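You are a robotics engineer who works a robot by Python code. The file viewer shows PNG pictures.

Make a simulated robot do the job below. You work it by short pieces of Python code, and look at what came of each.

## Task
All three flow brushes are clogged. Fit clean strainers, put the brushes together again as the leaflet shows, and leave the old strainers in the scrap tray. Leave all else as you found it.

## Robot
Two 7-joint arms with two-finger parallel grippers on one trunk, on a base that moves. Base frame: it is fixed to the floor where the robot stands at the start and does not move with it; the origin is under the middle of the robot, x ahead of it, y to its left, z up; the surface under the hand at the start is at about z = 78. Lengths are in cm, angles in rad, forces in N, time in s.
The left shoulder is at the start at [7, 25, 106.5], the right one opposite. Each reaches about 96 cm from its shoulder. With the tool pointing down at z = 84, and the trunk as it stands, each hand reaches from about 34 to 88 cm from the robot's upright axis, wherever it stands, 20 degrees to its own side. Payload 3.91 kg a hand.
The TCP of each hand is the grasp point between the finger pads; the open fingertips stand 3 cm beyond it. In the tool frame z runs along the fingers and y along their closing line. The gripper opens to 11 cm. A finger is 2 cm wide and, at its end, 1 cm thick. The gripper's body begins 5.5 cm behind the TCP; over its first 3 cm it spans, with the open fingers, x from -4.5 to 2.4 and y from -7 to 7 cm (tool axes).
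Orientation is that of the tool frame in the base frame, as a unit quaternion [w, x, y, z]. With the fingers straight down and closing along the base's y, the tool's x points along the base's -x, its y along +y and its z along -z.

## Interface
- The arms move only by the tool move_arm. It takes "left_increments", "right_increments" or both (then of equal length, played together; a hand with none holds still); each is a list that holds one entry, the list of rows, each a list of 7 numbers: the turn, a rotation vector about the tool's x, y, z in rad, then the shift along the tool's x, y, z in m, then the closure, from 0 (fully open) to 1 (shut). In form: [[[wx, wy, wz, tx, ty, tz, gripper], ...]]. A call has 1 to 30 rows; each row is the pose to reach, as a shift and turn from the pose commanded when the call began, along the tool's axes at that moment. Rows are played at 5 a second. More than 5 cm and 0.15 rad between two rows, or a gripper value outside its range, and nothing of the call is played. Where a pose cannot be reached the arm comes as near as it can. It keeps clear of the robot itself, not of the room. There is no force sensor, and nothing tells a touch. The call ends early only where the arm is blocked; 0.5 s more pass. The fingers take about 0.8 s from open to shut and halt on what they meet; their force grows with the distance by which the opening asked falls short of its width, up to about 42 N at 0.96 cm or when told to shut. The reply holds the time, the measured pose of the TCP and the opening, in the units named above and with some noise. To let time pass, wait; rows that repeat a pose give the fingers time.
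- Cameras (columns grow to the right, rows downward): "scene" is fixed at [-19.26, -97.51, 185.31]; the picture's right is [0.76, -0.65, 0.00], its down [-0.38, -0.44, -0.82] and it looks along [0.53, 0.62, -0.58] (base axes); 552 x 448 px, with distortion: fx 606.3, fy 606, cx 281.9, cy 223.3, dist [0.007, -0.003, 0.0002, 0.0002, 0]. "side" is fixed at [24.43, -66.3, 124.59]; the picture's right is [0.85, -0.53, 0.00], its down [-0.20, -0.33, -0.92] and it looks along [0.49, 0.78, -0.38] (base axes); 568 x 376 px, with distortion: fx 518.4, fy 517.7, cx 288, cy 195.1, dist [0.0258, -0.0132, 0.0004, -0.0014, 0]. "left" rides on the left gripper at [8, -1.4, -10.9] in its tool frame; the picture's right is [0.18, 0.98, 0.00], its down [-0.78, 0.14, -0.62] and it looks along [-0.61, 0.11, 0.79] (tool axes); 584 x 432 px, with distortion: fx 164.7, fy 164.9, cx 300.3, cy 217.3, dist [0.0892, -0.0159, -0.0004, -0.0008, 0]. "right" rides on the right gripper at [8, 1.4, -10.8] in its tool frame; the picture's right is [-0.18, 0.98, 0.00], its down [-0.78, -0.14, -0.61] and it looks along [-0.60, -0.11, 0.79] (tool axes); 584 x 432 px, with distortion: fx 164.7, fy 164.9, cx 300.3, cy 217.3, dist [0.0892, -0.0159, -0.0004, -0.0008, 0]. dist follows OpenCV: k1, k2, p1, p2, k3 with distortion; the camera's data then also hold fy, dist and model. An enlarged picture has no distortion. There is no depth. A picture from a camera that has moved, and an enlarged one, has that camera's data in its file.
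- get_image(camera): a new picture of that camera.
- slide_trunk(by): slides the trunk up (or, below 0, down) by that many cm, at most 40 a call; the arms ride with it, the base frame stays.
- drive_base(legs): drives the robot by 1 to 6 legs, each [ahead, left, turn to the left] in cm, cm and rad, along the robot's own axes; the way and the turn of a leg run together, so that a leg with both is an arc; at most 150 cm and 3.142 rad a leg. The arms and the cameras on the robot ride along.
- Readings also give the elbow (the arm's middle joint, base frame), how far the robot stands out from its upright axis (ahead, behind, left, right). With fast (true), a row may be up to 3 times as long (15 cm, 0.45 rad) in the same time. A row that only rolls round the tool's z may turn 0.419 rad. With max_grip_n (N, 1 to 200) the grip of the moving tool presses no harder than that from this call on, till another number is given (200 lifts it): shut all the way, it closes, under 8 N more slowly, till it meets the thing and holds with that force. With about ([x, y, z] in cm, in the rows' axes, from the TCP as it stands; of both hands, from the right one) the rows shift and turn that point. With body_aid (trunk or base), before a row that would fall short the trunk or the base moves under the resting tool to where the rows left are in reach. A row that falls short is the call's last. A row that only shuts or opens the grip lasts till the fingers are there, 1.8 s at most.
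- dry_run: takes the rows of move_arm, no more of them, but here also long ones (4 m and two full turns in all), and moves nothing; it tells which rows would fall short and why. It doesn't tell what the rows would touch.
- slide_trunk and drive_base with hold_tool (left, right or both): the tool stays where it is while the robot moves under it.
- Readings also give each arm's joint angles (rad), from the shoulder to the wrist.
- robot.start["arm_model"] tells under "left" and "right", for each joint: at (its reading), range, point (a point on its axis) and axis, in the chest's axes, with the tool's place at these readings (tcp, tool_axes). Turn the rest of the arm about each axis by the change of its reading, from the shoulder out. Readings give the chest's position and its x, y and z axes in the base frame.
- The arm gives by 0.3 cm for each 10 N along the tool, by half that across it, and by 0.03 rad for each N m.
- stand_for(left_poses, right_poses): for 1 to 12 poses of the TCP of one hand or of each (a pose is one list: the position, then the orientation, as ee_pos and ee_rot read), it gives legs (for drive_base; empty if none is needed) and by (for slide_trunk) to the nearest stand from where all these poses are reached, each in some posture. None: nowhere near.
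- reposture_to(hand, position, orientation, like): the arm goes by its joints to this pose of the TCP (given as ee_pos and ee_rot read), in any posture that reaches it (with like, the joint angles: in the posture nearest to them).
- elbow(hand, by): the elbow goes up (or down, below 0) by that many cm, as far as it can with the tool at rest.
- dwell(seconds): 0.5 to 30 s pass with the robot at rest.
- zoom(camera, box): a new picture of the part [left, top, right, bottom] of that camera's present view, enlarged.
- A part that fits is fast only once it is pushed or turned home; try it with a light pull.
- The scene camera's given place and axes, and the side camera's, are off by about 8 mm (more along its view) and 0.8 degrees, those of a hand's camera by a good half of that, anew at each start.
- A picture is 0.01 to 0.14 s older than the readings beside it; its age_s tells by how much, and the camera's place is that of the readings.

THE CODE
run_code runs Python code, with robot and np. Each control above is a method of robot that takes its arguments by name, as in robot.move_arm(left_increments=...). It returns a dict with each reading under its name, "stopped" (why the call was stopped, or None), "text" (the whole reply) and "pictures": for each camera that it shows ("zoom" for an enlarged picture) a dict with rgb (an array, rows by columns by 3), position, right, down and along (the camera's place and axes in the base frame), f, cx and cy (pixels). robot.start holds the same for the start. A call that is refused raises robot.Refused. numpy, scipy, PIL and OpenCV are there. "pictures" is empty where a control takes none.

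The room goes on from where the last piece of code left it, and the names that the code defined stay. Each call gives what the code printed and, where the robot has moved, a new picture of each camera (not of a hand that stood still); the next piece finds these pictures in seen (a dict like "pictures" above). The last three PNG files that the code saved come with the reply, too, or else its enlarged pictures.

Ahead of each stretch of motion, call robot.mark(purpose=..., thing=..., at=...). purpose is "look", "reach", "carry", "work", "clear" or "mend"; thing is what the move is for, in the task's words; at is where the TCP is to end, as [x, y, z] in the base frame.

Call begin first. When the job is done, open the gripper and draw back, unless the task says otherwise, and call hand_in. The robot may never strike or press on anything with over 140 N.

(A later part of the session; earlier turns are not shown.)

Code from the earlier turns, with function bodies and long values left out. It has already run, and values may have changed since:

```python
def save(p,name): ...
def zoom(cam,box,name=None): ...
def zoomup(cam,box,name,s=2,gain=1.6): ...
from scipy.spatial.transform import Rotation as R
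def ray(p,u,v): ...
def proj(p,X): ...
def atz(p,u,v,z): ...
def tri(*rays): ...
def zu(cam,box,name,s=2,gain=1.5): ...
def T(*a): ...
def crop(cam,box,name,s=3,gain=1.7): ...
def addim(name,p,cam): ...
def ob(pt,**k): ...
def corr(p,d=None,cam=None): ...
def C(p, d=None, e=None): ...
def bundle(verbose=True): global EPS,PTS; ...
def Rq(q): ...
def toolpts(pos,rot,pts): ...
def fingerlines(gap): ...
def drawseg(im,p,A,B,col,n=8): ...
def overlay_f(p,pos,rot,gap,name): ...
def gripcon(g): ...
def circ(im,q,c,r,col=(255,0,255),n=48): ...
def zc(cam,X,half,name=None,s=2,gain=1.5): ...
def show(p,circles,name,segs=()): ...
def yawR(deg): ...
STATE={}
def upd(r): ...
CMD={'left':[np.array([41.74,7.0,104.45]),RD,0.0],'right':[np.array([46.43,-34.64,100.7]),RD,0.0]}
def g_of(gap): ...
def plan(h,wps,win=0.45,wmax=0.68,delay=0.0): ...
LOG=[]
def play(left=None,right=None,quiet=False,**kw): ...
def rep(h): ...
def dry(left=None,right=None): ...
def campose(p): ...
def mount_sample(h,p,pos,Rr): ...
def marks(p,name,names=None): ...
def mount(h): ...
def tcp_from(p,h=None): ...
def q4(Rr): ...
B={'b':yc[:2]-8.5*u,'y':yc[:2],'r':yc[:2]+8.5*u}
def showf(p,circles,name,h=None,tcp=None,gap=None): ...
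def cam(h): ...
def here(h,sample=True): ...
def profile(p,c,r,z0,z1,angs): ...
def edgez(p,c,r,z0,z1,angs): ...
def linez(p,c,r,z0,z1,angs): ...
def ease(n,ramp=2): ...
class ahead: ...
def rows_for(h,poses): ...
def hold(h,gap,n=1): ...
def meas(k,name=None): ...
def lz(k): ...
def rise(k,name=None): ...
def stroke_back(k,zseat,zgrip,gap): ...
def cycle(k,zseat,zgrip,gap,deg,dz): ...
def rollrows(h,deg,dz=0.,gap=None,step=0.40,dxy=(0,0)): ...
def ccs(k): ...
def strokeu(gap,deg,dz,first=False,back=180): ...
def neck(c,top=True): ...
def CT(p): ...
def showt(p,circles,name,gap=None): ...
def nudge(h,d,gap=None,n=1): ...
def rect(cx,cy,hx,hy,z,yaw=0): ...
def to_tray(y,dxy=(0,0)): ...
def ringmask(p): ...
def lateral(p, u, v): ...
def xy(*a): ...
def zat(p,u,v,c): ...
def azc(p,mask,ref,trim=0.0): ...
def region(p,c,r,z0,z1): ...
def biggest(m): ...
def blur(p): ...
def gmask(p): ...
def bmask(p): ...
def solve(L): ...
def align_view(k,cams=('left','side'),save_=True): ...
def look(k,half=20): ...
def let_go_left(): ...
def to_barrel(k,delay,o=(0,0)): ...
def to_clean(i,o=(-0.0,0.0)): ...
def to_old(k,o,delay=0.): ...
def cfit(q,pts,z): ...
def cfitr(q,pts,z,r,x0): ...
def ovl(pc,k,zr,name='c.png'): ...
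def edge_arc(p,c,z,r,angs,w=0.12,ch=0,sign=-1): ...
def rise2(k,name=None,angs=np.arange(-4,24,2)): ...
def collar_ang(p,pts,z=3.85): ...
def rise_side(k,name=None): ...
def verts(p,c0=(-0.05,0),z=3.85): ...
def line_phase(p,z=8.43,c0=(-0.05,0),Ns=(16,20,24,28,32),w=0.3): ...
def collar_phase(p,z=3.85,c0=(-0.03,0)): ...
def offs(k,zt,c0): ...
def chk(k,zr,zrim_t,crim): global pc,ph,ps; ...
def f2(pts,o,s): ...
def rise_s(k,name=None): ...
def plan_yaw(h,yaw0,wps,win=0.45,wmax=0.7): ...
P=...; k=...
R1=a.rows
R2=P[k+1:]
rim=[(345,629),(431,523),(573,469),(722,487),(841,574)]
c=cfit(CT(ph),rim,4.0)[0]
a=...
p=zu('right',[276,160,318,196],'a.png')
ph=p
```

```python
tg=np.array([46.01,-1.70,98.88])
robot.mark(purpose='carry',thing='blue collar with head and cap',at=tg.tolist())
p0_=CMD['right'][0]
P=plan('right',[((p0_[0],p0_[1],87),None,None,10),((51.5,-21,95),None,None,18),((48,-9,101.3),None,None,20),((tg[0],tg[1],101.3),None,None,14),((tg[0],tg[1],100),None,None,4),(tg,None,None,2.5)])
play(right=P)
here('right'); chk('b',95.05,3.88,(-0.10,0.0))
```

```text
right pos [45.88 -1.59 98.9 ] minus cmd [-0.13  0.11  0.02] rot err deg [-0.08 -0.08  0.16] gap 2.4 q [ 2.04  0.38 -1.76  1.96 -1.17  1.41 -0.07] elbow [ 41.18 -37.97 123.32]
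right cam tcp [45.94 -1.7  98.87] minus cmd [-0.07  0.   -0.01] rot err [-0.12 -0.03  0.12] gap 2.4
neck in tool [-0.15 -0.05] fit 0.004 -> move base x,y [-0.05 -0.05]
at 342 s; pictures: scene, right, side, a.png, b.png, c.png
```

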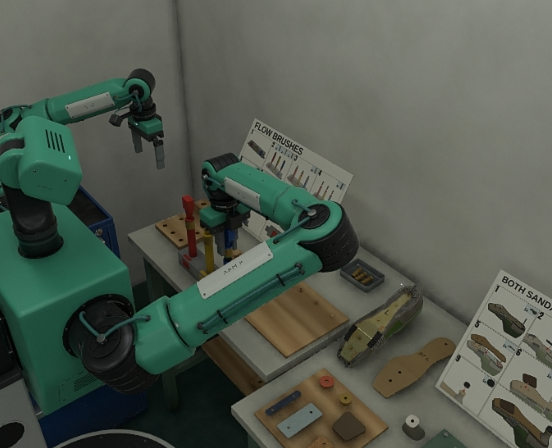

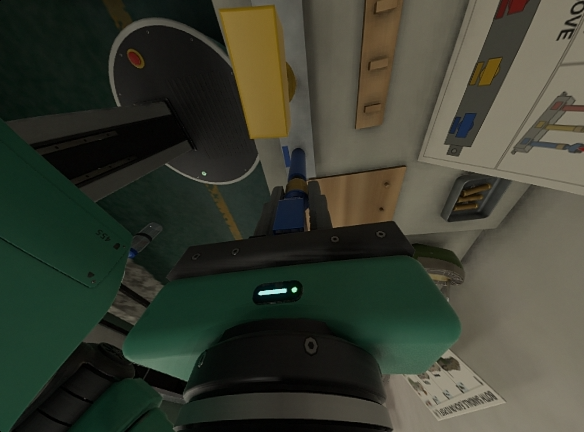

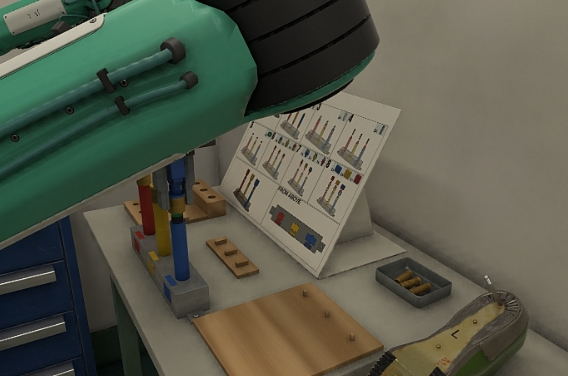

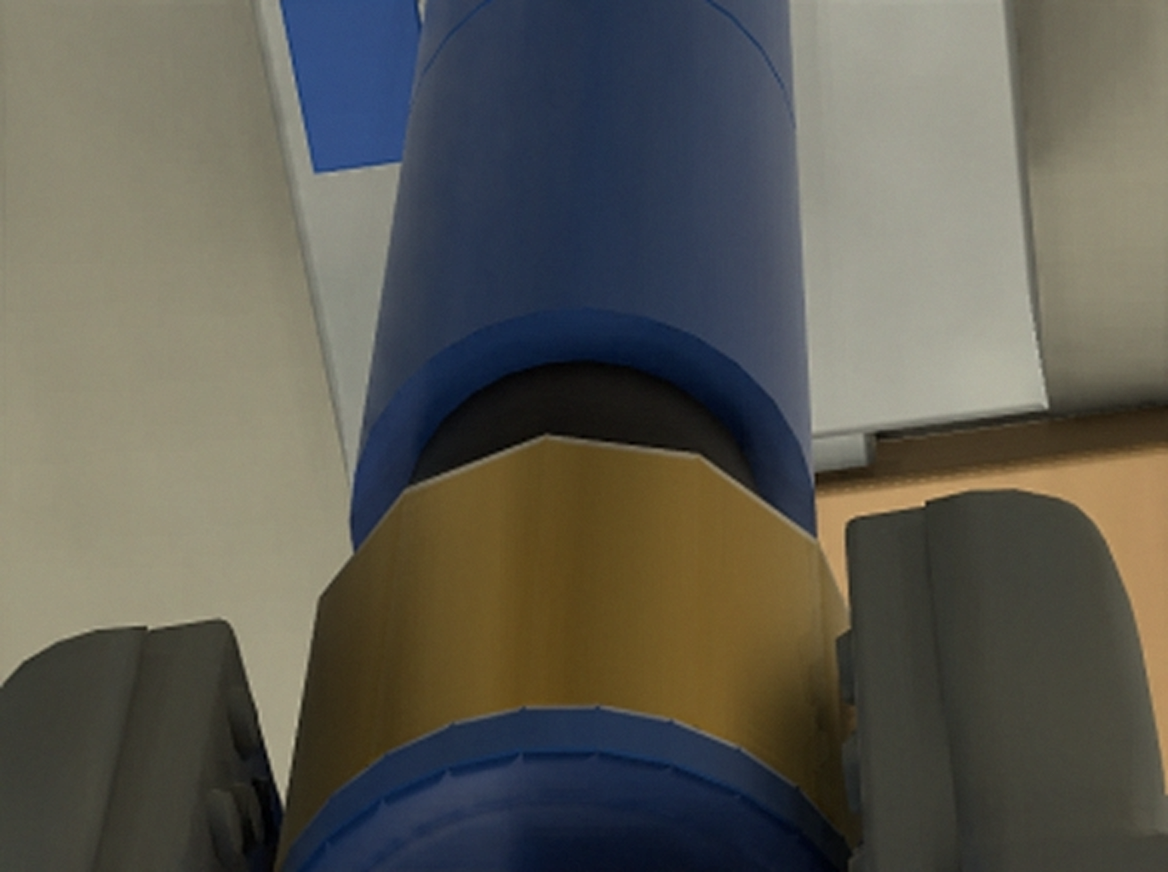

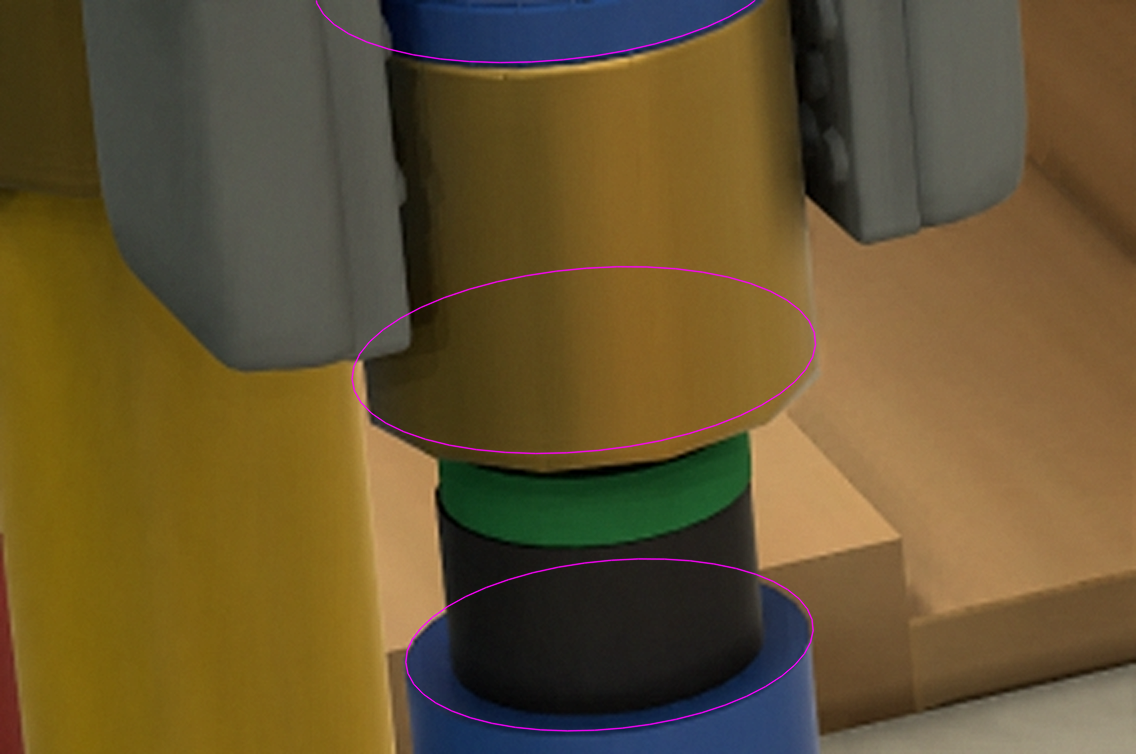

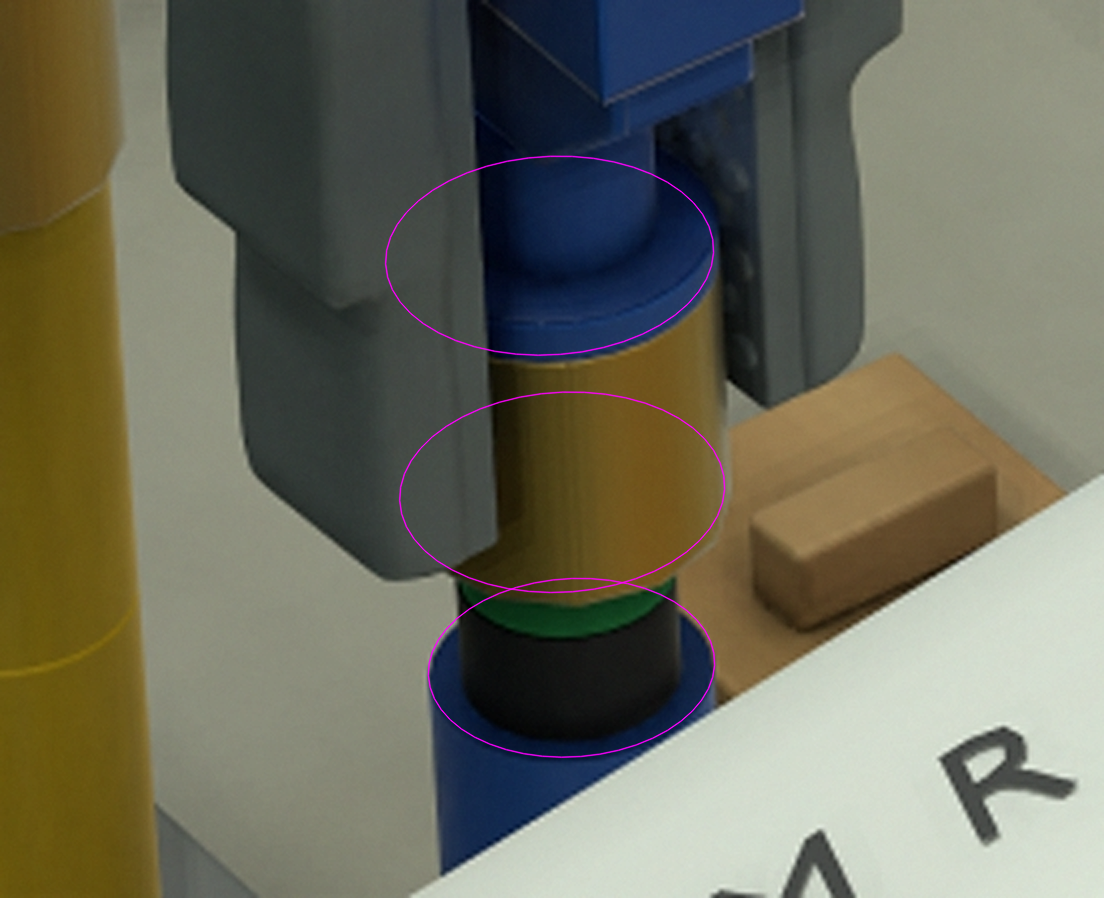

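```python
with ahead('right') as a:
    a.add(nudge('right',(-0.035,0.01,-0.12),None,1)); a.add(nudge('right',(0,0,-0.8),None,4))
play(right=a.rows)
here('right'); chk('b',94.05,3.88,(-0.10,0.0))
```

```text
right pos [45.79 -1.58 97.96] minus cmd [-0.19  0.11  0.  ] rot err deg [-0.08 -0.08  0.16] gap 2.4 q [ 2.03  0.38 -1.77  1.97 -1.19  1.4  -0.07] elbow [ 41.3  -38.35 122.86]
right cam tcp [45.79 -1.72 98.03] minus cmd [-0.19 -0.03  0.07] rot err [-0.07 -0.02  0.18] gap 2.4
neck in tool [-0.08 -0.05] fit 0.06 -> move base x,y [-0.06  0.02]
at 344 s; pictures: scene, right, side, a.png, b.png, c.png
```

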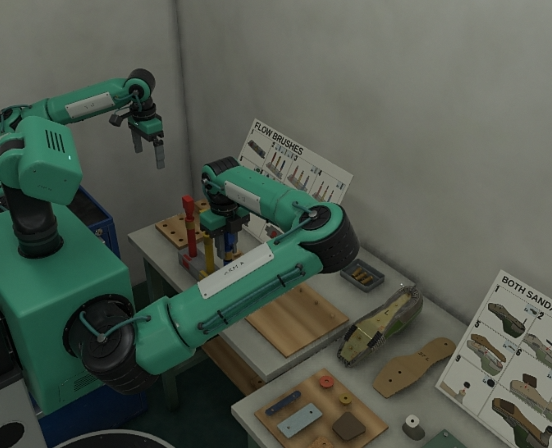

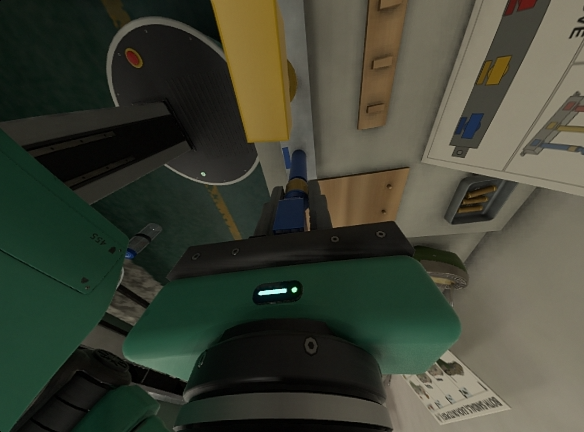

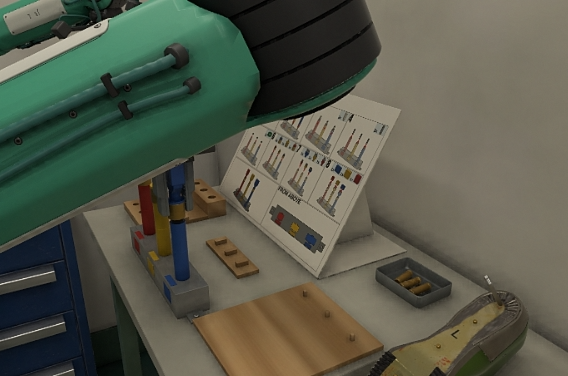

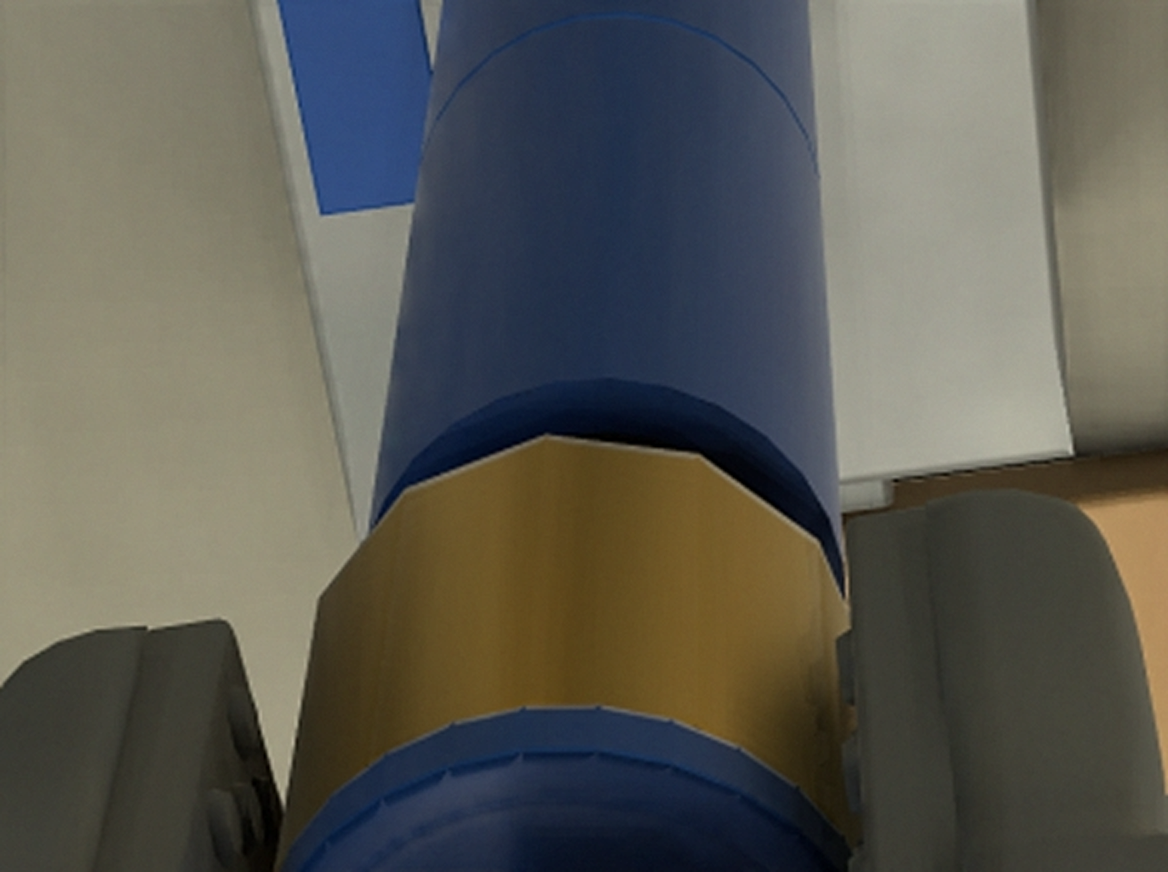

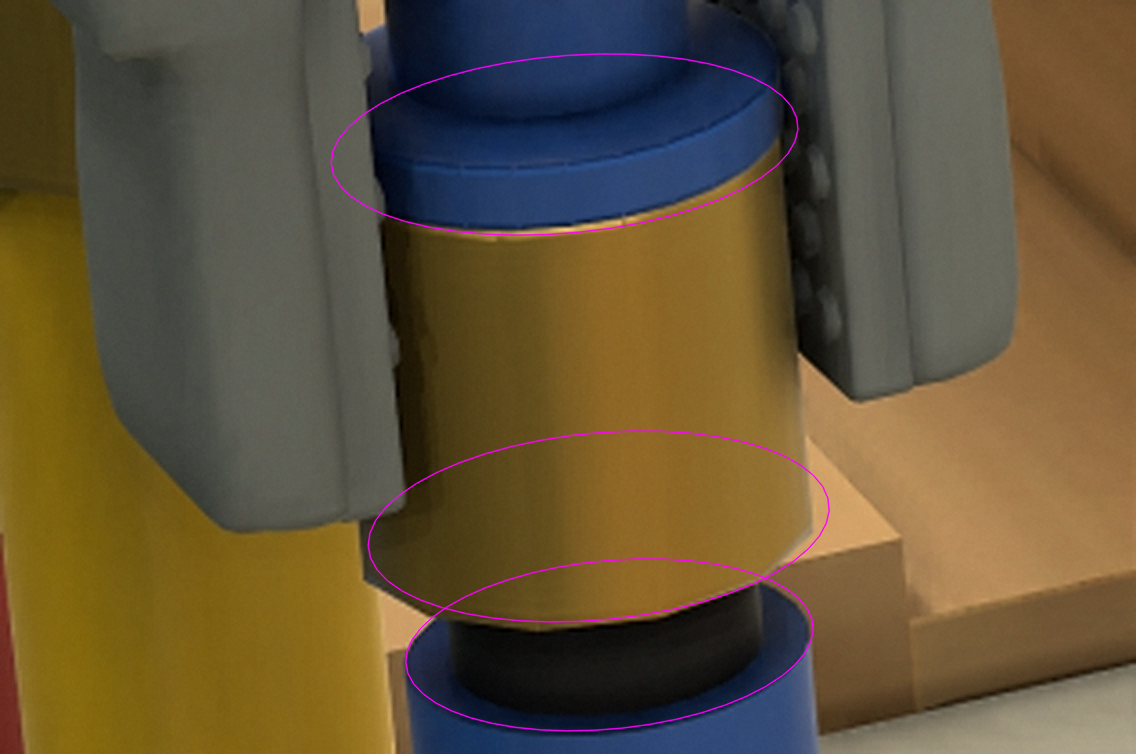

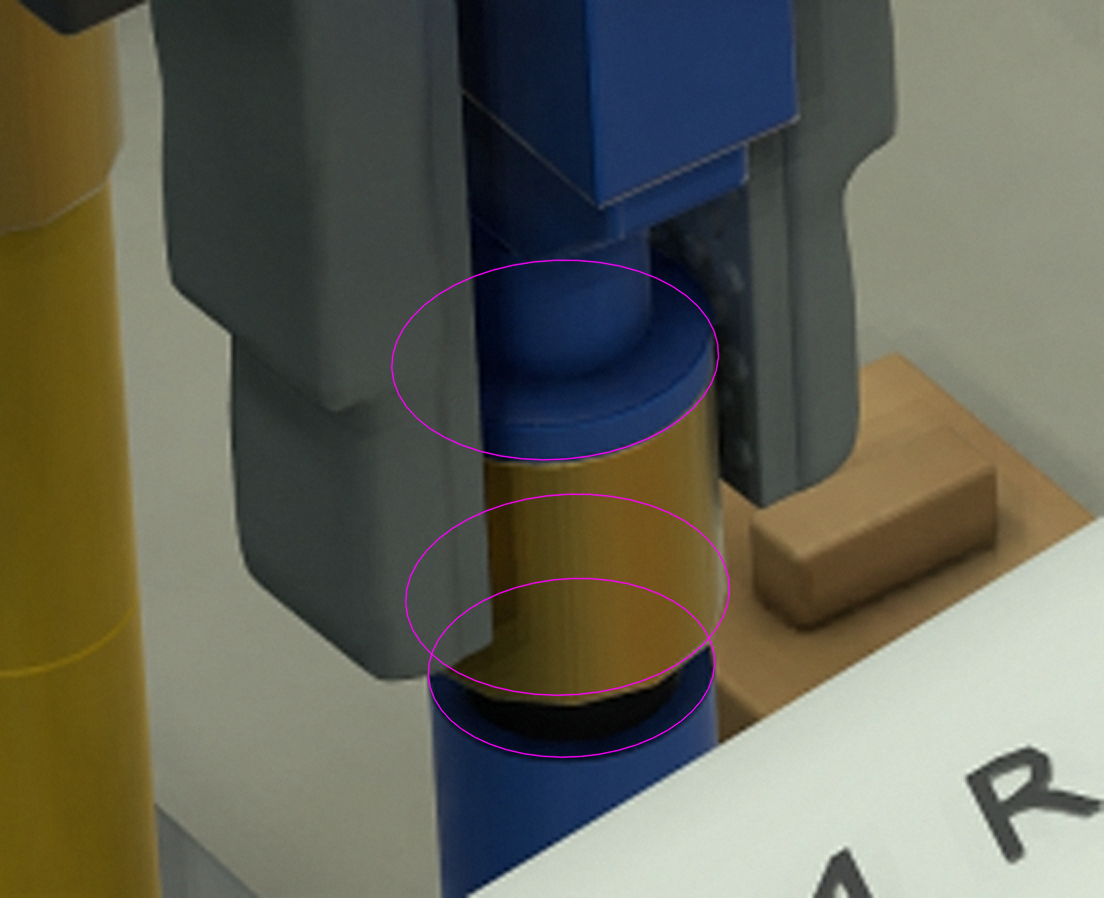

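```python
robot.mark(purpose='work',thing='screw the blue collar on',at=[46.02,-1.73,97.2])
with ahead('right') as a:
    a.add(nudge('right',(0.04,0.0,-0.34),None,2)); a.add(rollrows('right',-160,dz=-0.07,dxy=(0,-0.04)))
play(right=a.rows)
rise_s('b','b.png')
p=zu('right',[276,160,318,196],'a.png'); p['cam']='right'; print(collar_phase(p,z=3.88,c0=(-0.1,0)))
```

```text
right pos [45.75 -1.83 97.71] minus cmd [-0.27 -0.1   0.16] rot err deg [-0.07 -0.09 -0.46] gap 2.4 q [ 2.4   0.22 -2.19  1.97 -0.85  1.03  2.5 ] elbow [ 34.48 -32.28 135.  ]
b side: edge 96.05 line 88.795 elbow [ 34.48 -32.28 135.  ]
(array([-0.11,  0.01]), np.float64(2.56), 0.0013)
at 347 s; pictures: scene, right, side, b.png, a.png
```

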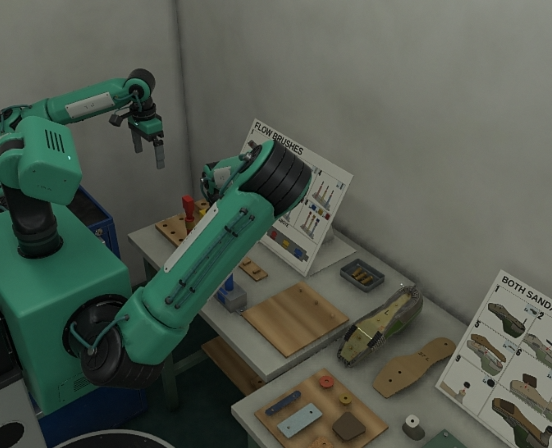

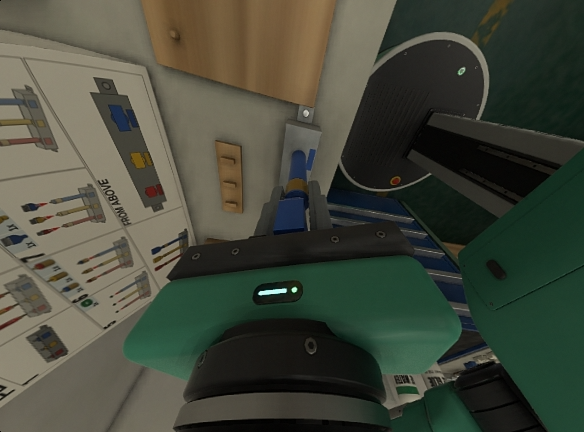

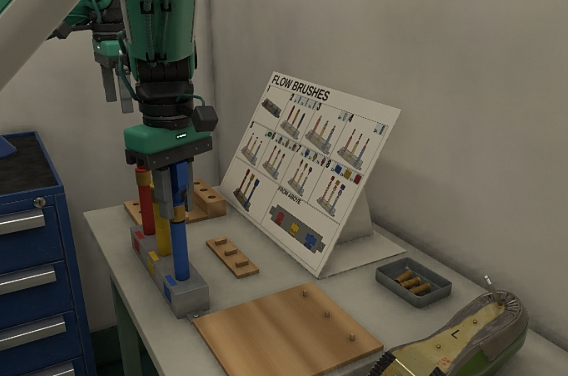

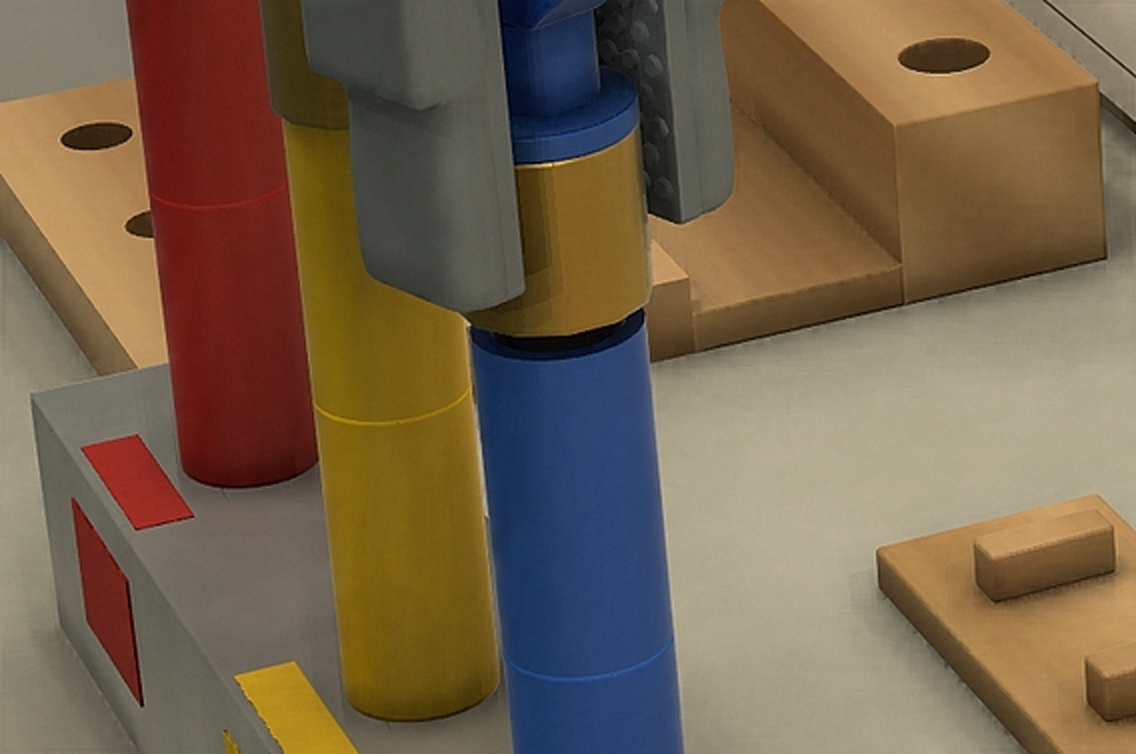

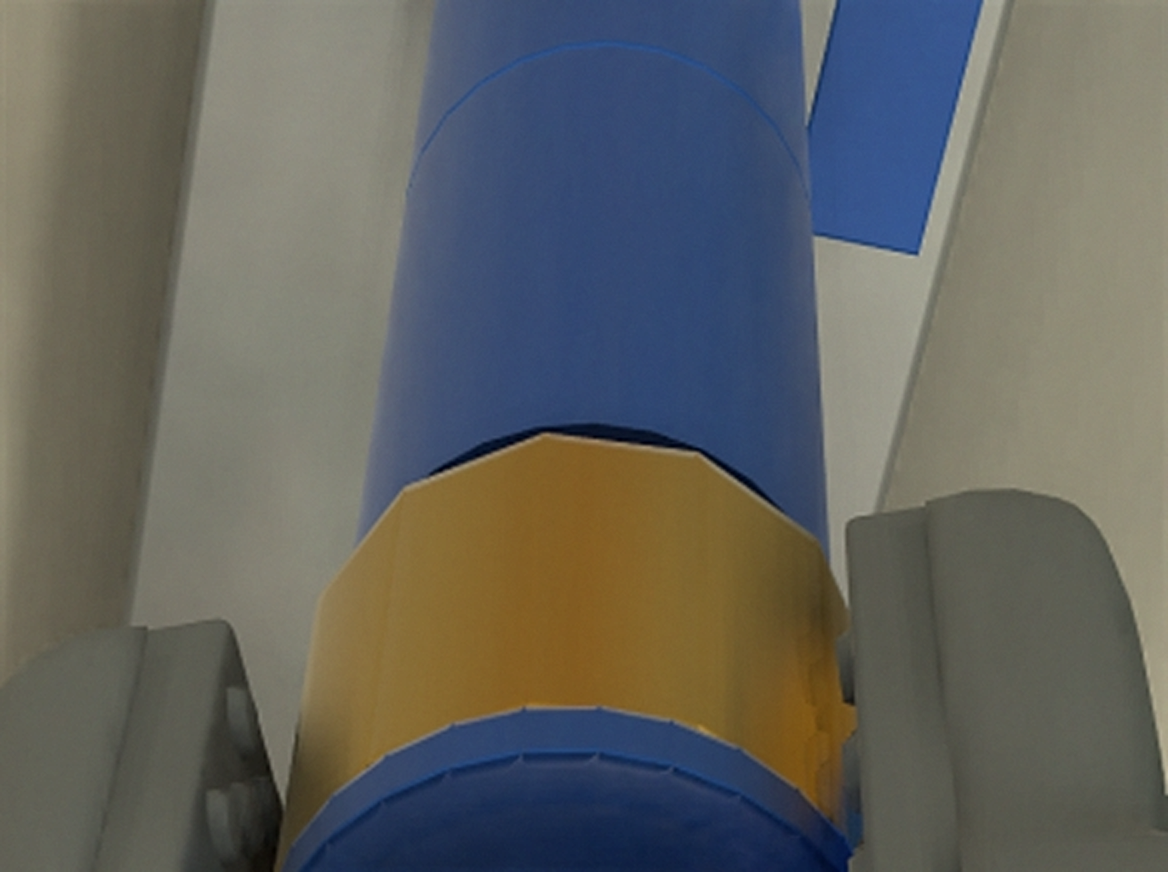

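```python
with ahead('right') as a:
    a.add(hold('right',5.8)); a.add(rollrows('right',180,dxy=(0.06,0.03))); a.add(hold('right',0)); a.add(rollrows('right',-180,dz=-0.07))
play(right=a.rows); rise_s('b')
for dz in (-0.08,-0.08,-0.07):
    r=strokeu(5.8,-180,dz,back=-180); e=rise_s('b','b.png')
    if r['stopped'] or not 2.3<STATE['right']['gap']<2.5: break
p=zu('right',[276,160,318,196],'a.png'); p['cam']='right'; print(collar_phase(p,z=3.88,c0=(-0.06,0)))
print(CMD['right'][0],[l for l in LOG[-1].split('\n') if 'allow' in l])
```

```text
right pos [45.87 -1.59 97.52] minus cmd [-0.21  0.11  0.04] rot err deg [-0.22  0.29 -0.05] gap 2.4 q [ 2.38  0.23 -2.18  1.96 -0.87  1.04  2.51] elbow [ 34.96 -32.45 134.19]
b side: edge 95.95 line 88.805 elbow [ 34.96 -32.45 134.19]
stroke -180 pos [45.93 -1.58 97.53] gap 2.4 j7 2.505 rot err [0.04 0.25 0.04]
b side: edge 95.86 line 88.805 elbow [ 35.18 -32.76 134.13]
stroke -180 pos [45.89 -1.69 97.39] gap 2.4 j7 2.515 rot err [ 0.13  0.19 -0.05]
b side: edge 95.79 line 88.81 elbow [ 34.85 -33.08 134.06]
stroke -180 pos [45.82 -1.7  97.26] gap 2.4 j7 2.519 rot err [0.05 0.67 0.11]
b side: edge 95.725 line 88.815 elbow [ 35.84 -33.07 133.5 ]
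(array([-0.14, -0.01]), np.float64(2.79), 0.0017)
[46.08 -1.7  97.25] ["right joints allow a turn about the tool's z of: [1.047, -5.76]"]
at 370 s; pictures: scene, right, side, b.png, a.png
```

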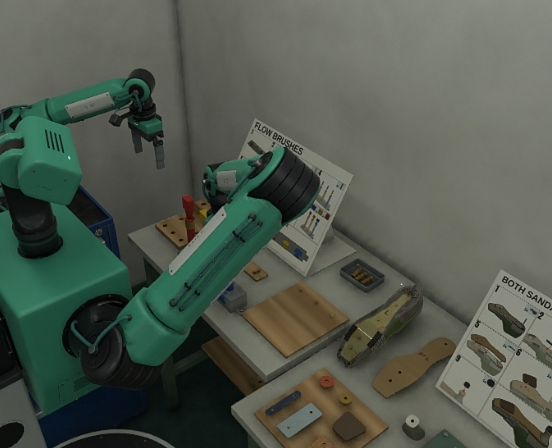

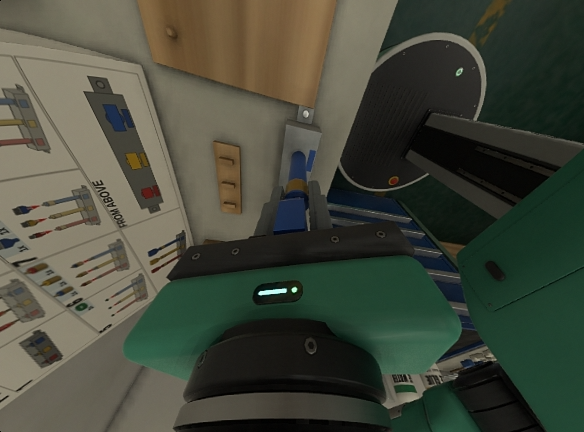

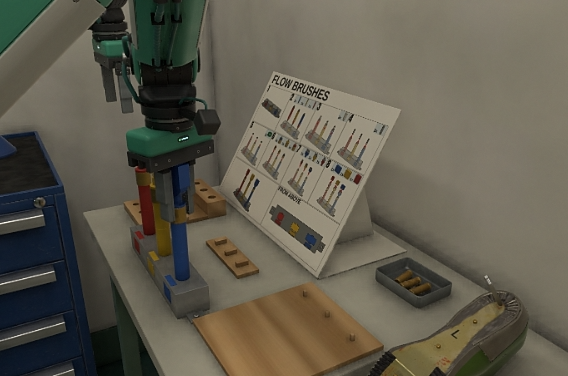

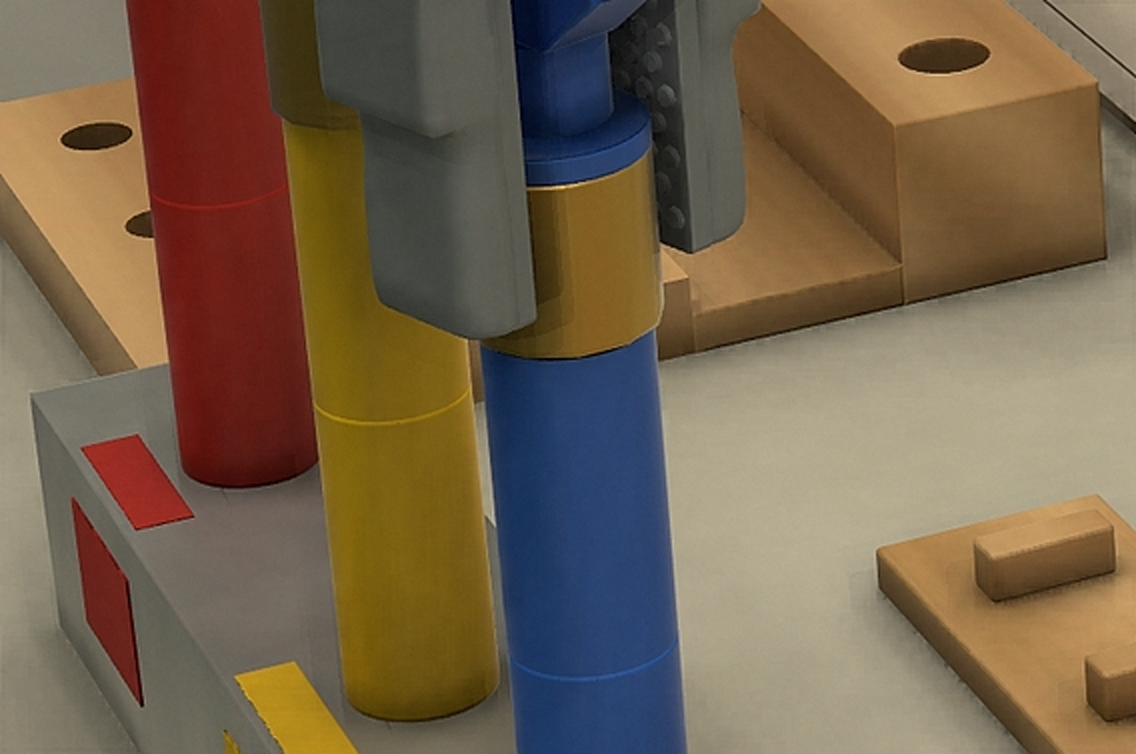

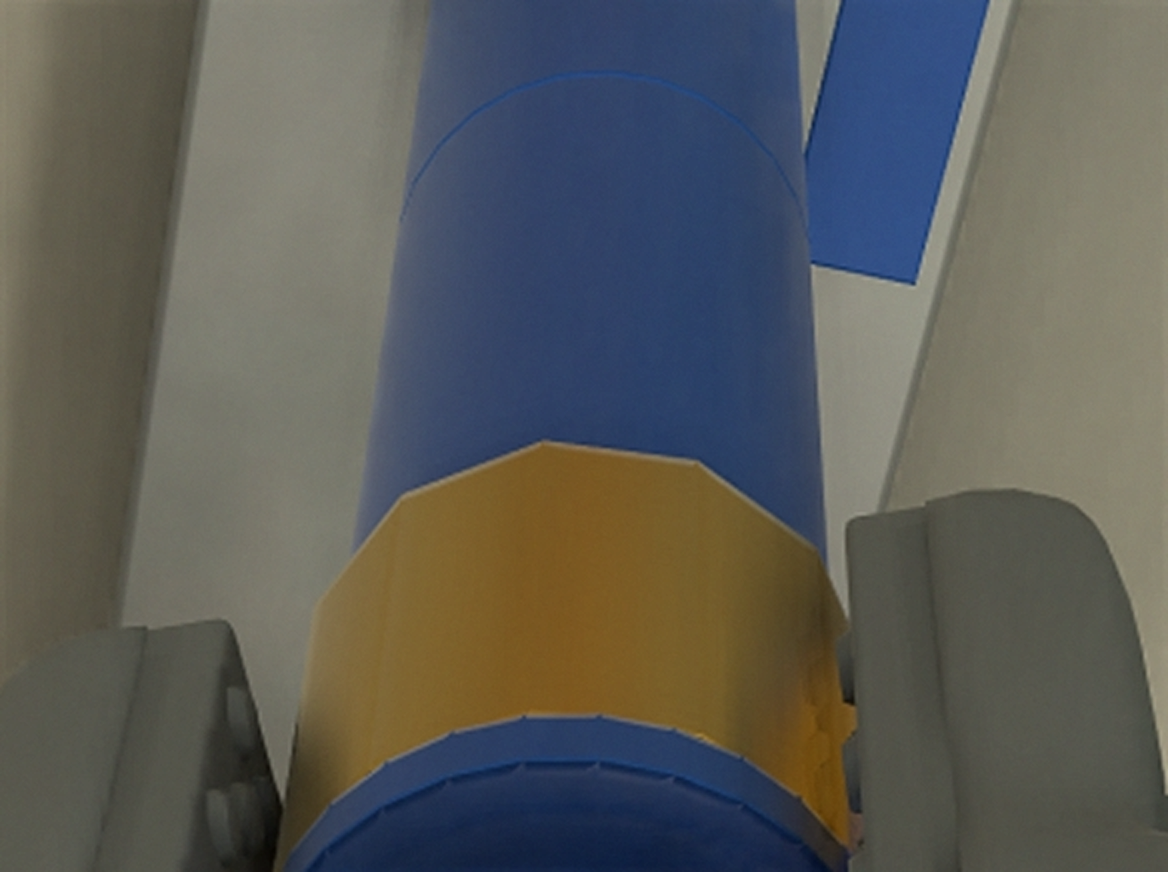

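```python
strokeu(5.8,-215,-0.06,back=-180); rise_s('b','b.png')
p=zu('right',[276,160,318,196],'a.png'); p['cam']='right'; ph=p
print(collar_phase(p,z=3.88,c0=(-0.06,0)), line_phase(p,z=8.43,Ns=(28,)))
here('right')
p=zu('right',[266,190,326,240],'c.png')
```

```text
stroke -215 pos [45.85 -1.56 97.22] gap 2.4 j7 3.005 rot err [0.11 0.23 0.21]
b side: edge 95.685 line 88.845 elbow [ 32.58 -29.82 136.65]
(array([-0.03, -0.01]), np.float64(-5.04), 0.002) {28: (0.0016, 3.88, 0.0046, 192)}
right cam tcp [46.02 -1.67 97.14] minus cmd [-0.06  0.03 -0.05] rot err [-0.    0.31  0.18] gap 2.4
at 376 s; pictures: scene, right, side, b.png, a.png, c.png
```

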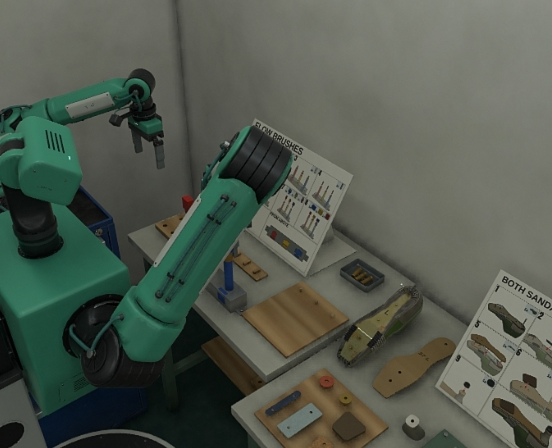

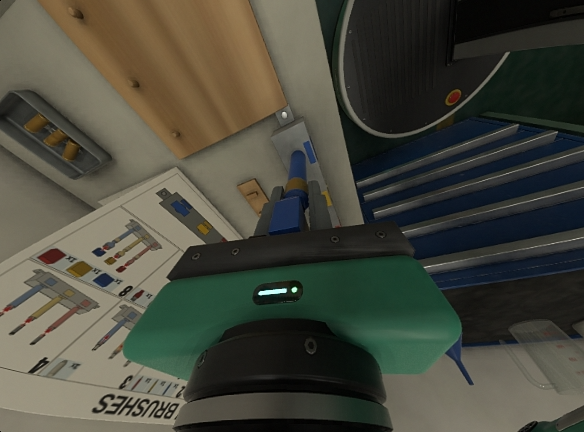

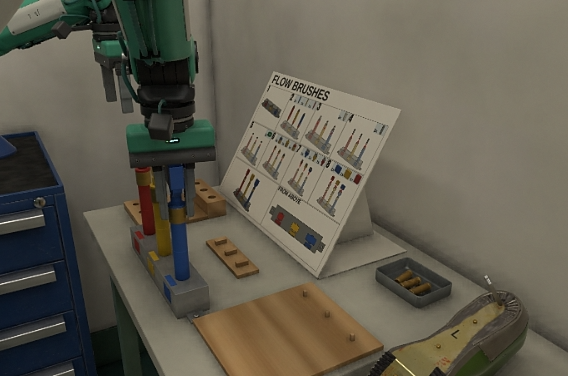

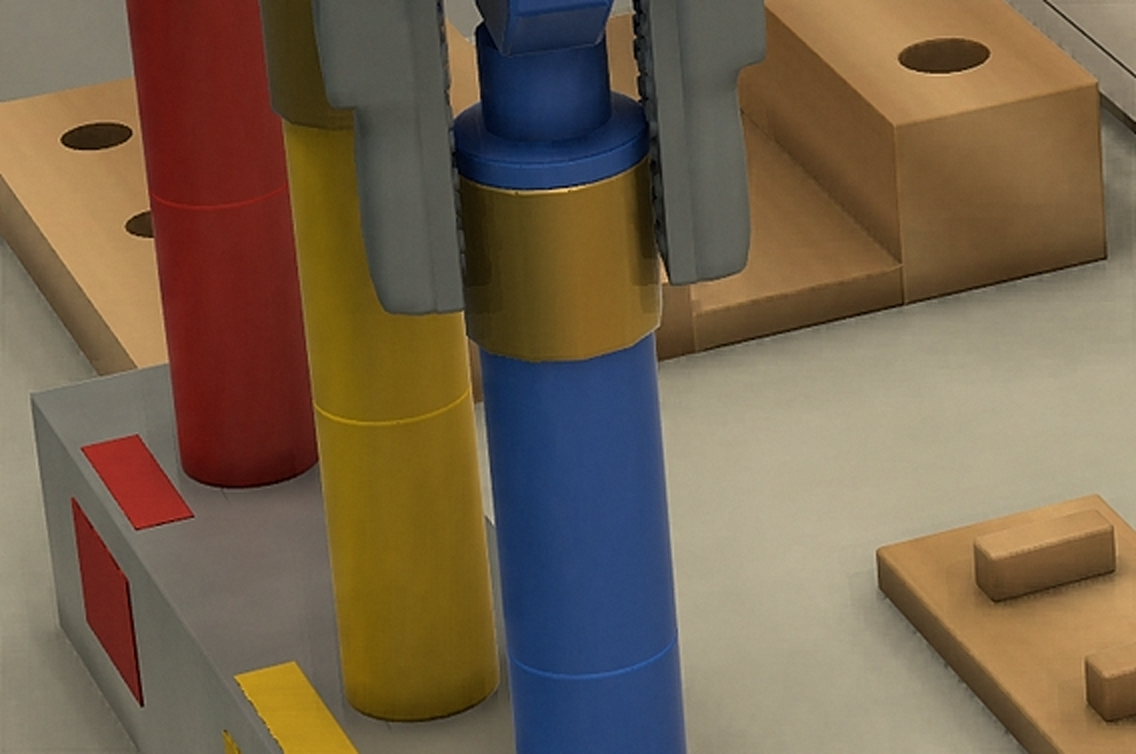

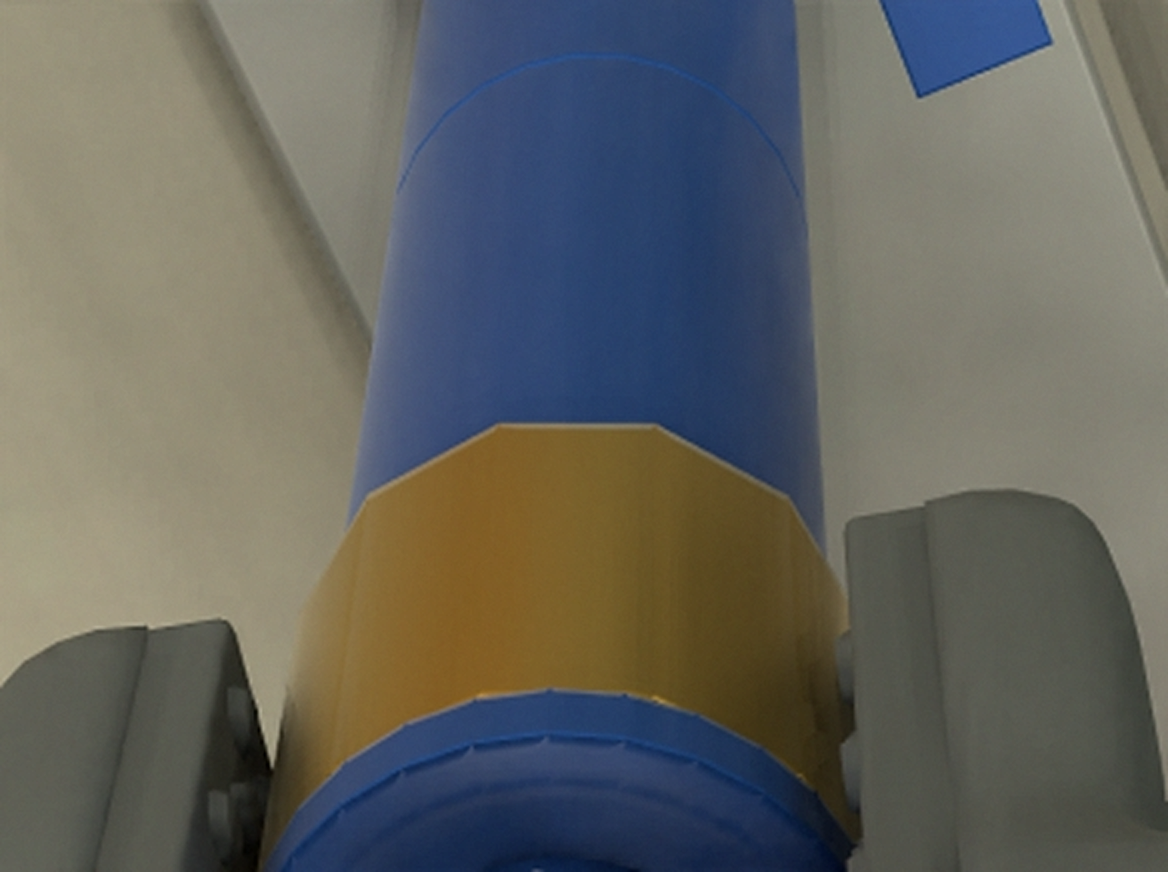

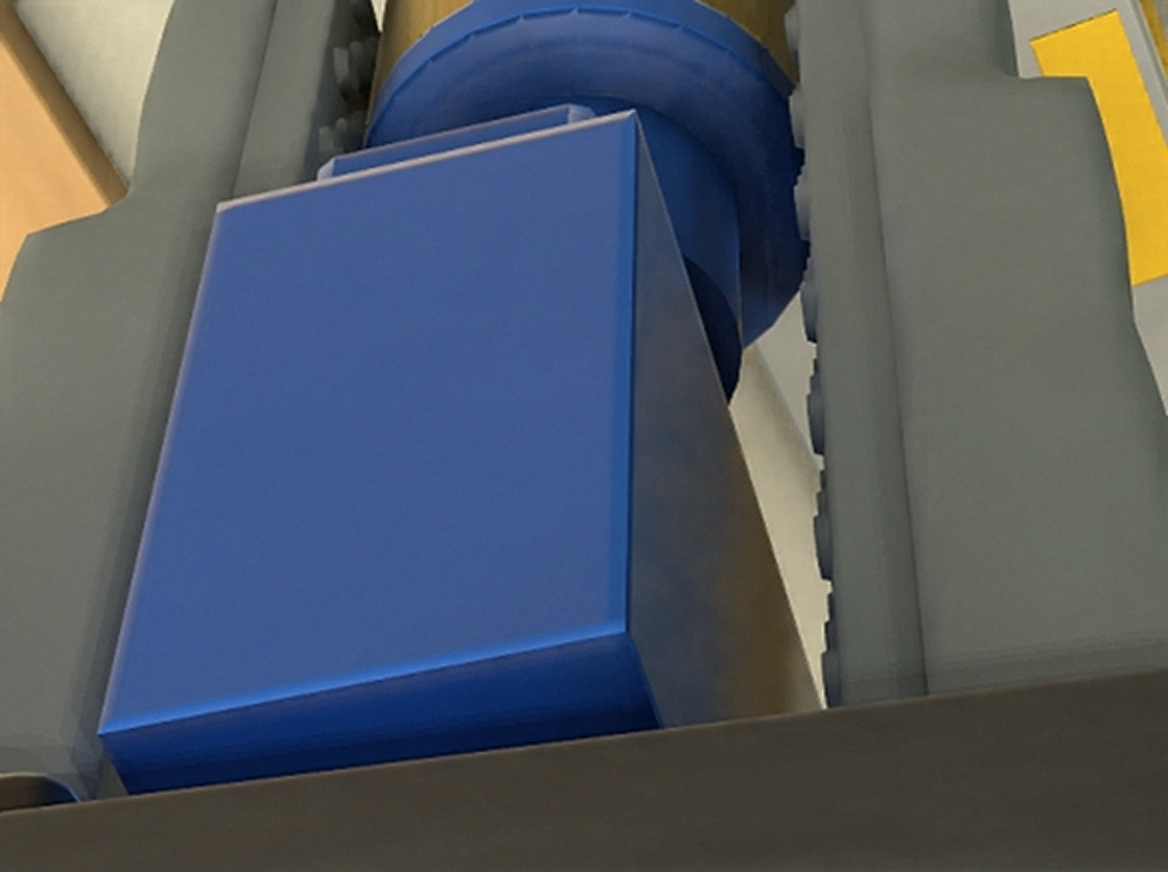

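```python
robot.mark(purpose='work',thing='light pull on the blue collar',at=[46.05,-1.72,97.74])
p0_,R0_,g0_=CMD['right']
P=[(p0_+np.array([-0.03,-0.02,0.55])*k,R0_*R.from_rotvec([0,0,-np.radians(5)*k]),g0_) for k in (0.3,0.7,1.0)]
play(right=P)
rise_s('b','b.png')
p=zu('right',[276,160,318,196],None); p['cam']='right'
print(collar_phase(p,z=3.88,c0=(-0.03,0)), line_phase(p,z=8.43,Ns=(28,)))
```

```text
right pos [45.83 -1.64 97.93] minus cmd [-0.22  0.08  0.19] rot err deg [ 0.19  0.31 -0.3 ] gap 2.4 q [ 2.47  0.18 -2.27  1.96 -0.75  0.96  2.94] elbow [ 32.61 -30.33 136.43]
b side: edge 96.175 line 89.415 elbow [ 32.61 -30.33 136.43]
(array([-0.03, -0.01]), np.float64(-4.98), 0.0016) {28: (0.0027, 4.01, 0.0036, 186)}
at 377 s; pictures: scene, right, side, b.png
```

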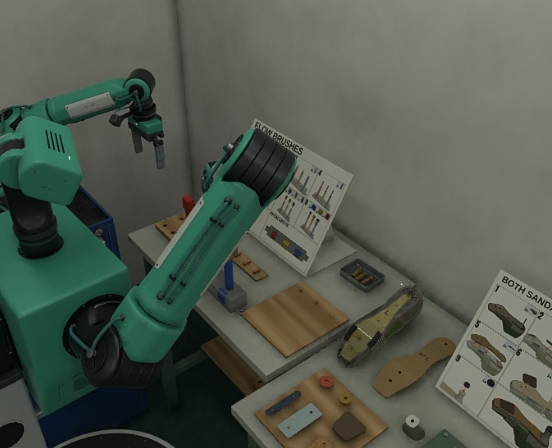

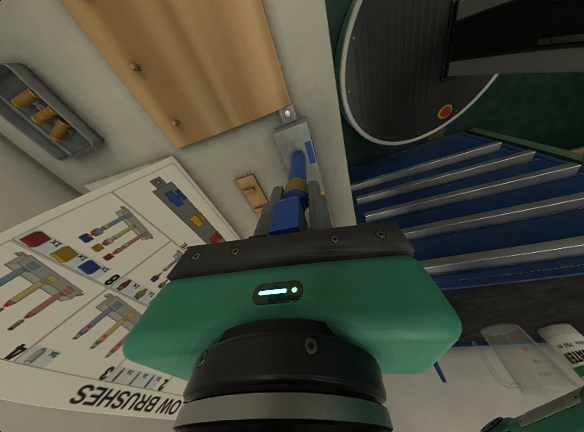

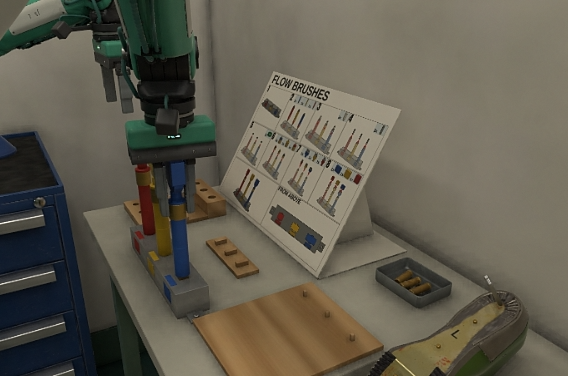

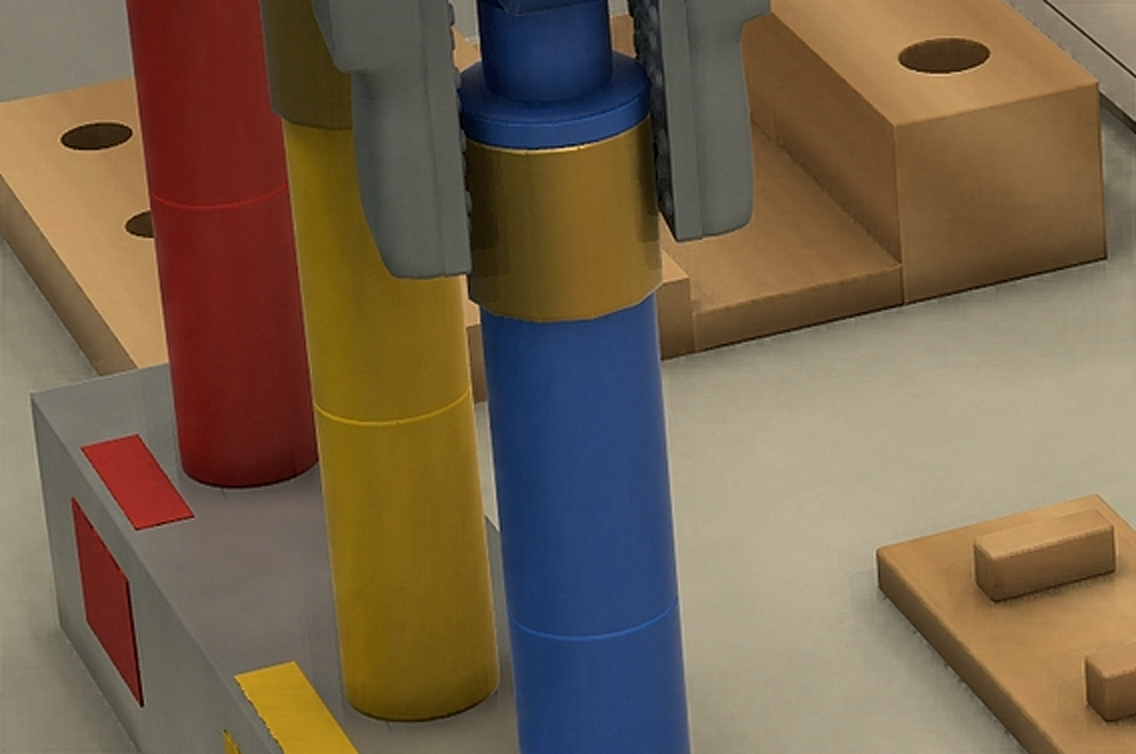

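```python
robot.mark(purpose='clear',thing='blue brush',at=[48,-20,109])
with ahead('right') as a:
    a.add(nudge('right',(0,0,-0.57),None,2)); a.add(hold('right',6.0))
    a.add(plan_yaw('right',-280,[((46.05,-1.72,107.5),-268,8.0,12),((48,-20,109),-235,11,18)]))
dry(right=a.rows); play(right=a.rows)
for k in 'ryb': rise_s(k)
ps=zc('side',(*B['y'],92),85,'a.png'); pc=zc('scene',(*B['y'],92),75,'b.png'); pt=zc('side',(77.9,-17.5,81),50,'c.png')
```

```text
15 rows: every row is in reach
right pos [ 47.98 -19.66 109.05] minus cmd [-0.02  0.34  0.05] rot err deg [-0.21 -0.15 -0.03] gap 10.81 q [ 2.53  0.71 -2.16  1.96 -0.9   1.45  1.95] elbow [ 26.07 -50.22 131.57]
r side: edge 95.665 line 88.775 elbow [ 26.07 -50.22 131.57]
y side: edge 95.68 line 88.81 elbow [ 26.07 -50.22 131.57]
b side: edge 95.615 line 88.785 elbow [ 26.07 -50.22 131.57]
at 382 s; pictures: scene, right, side, a.png, b.png, c.png
```

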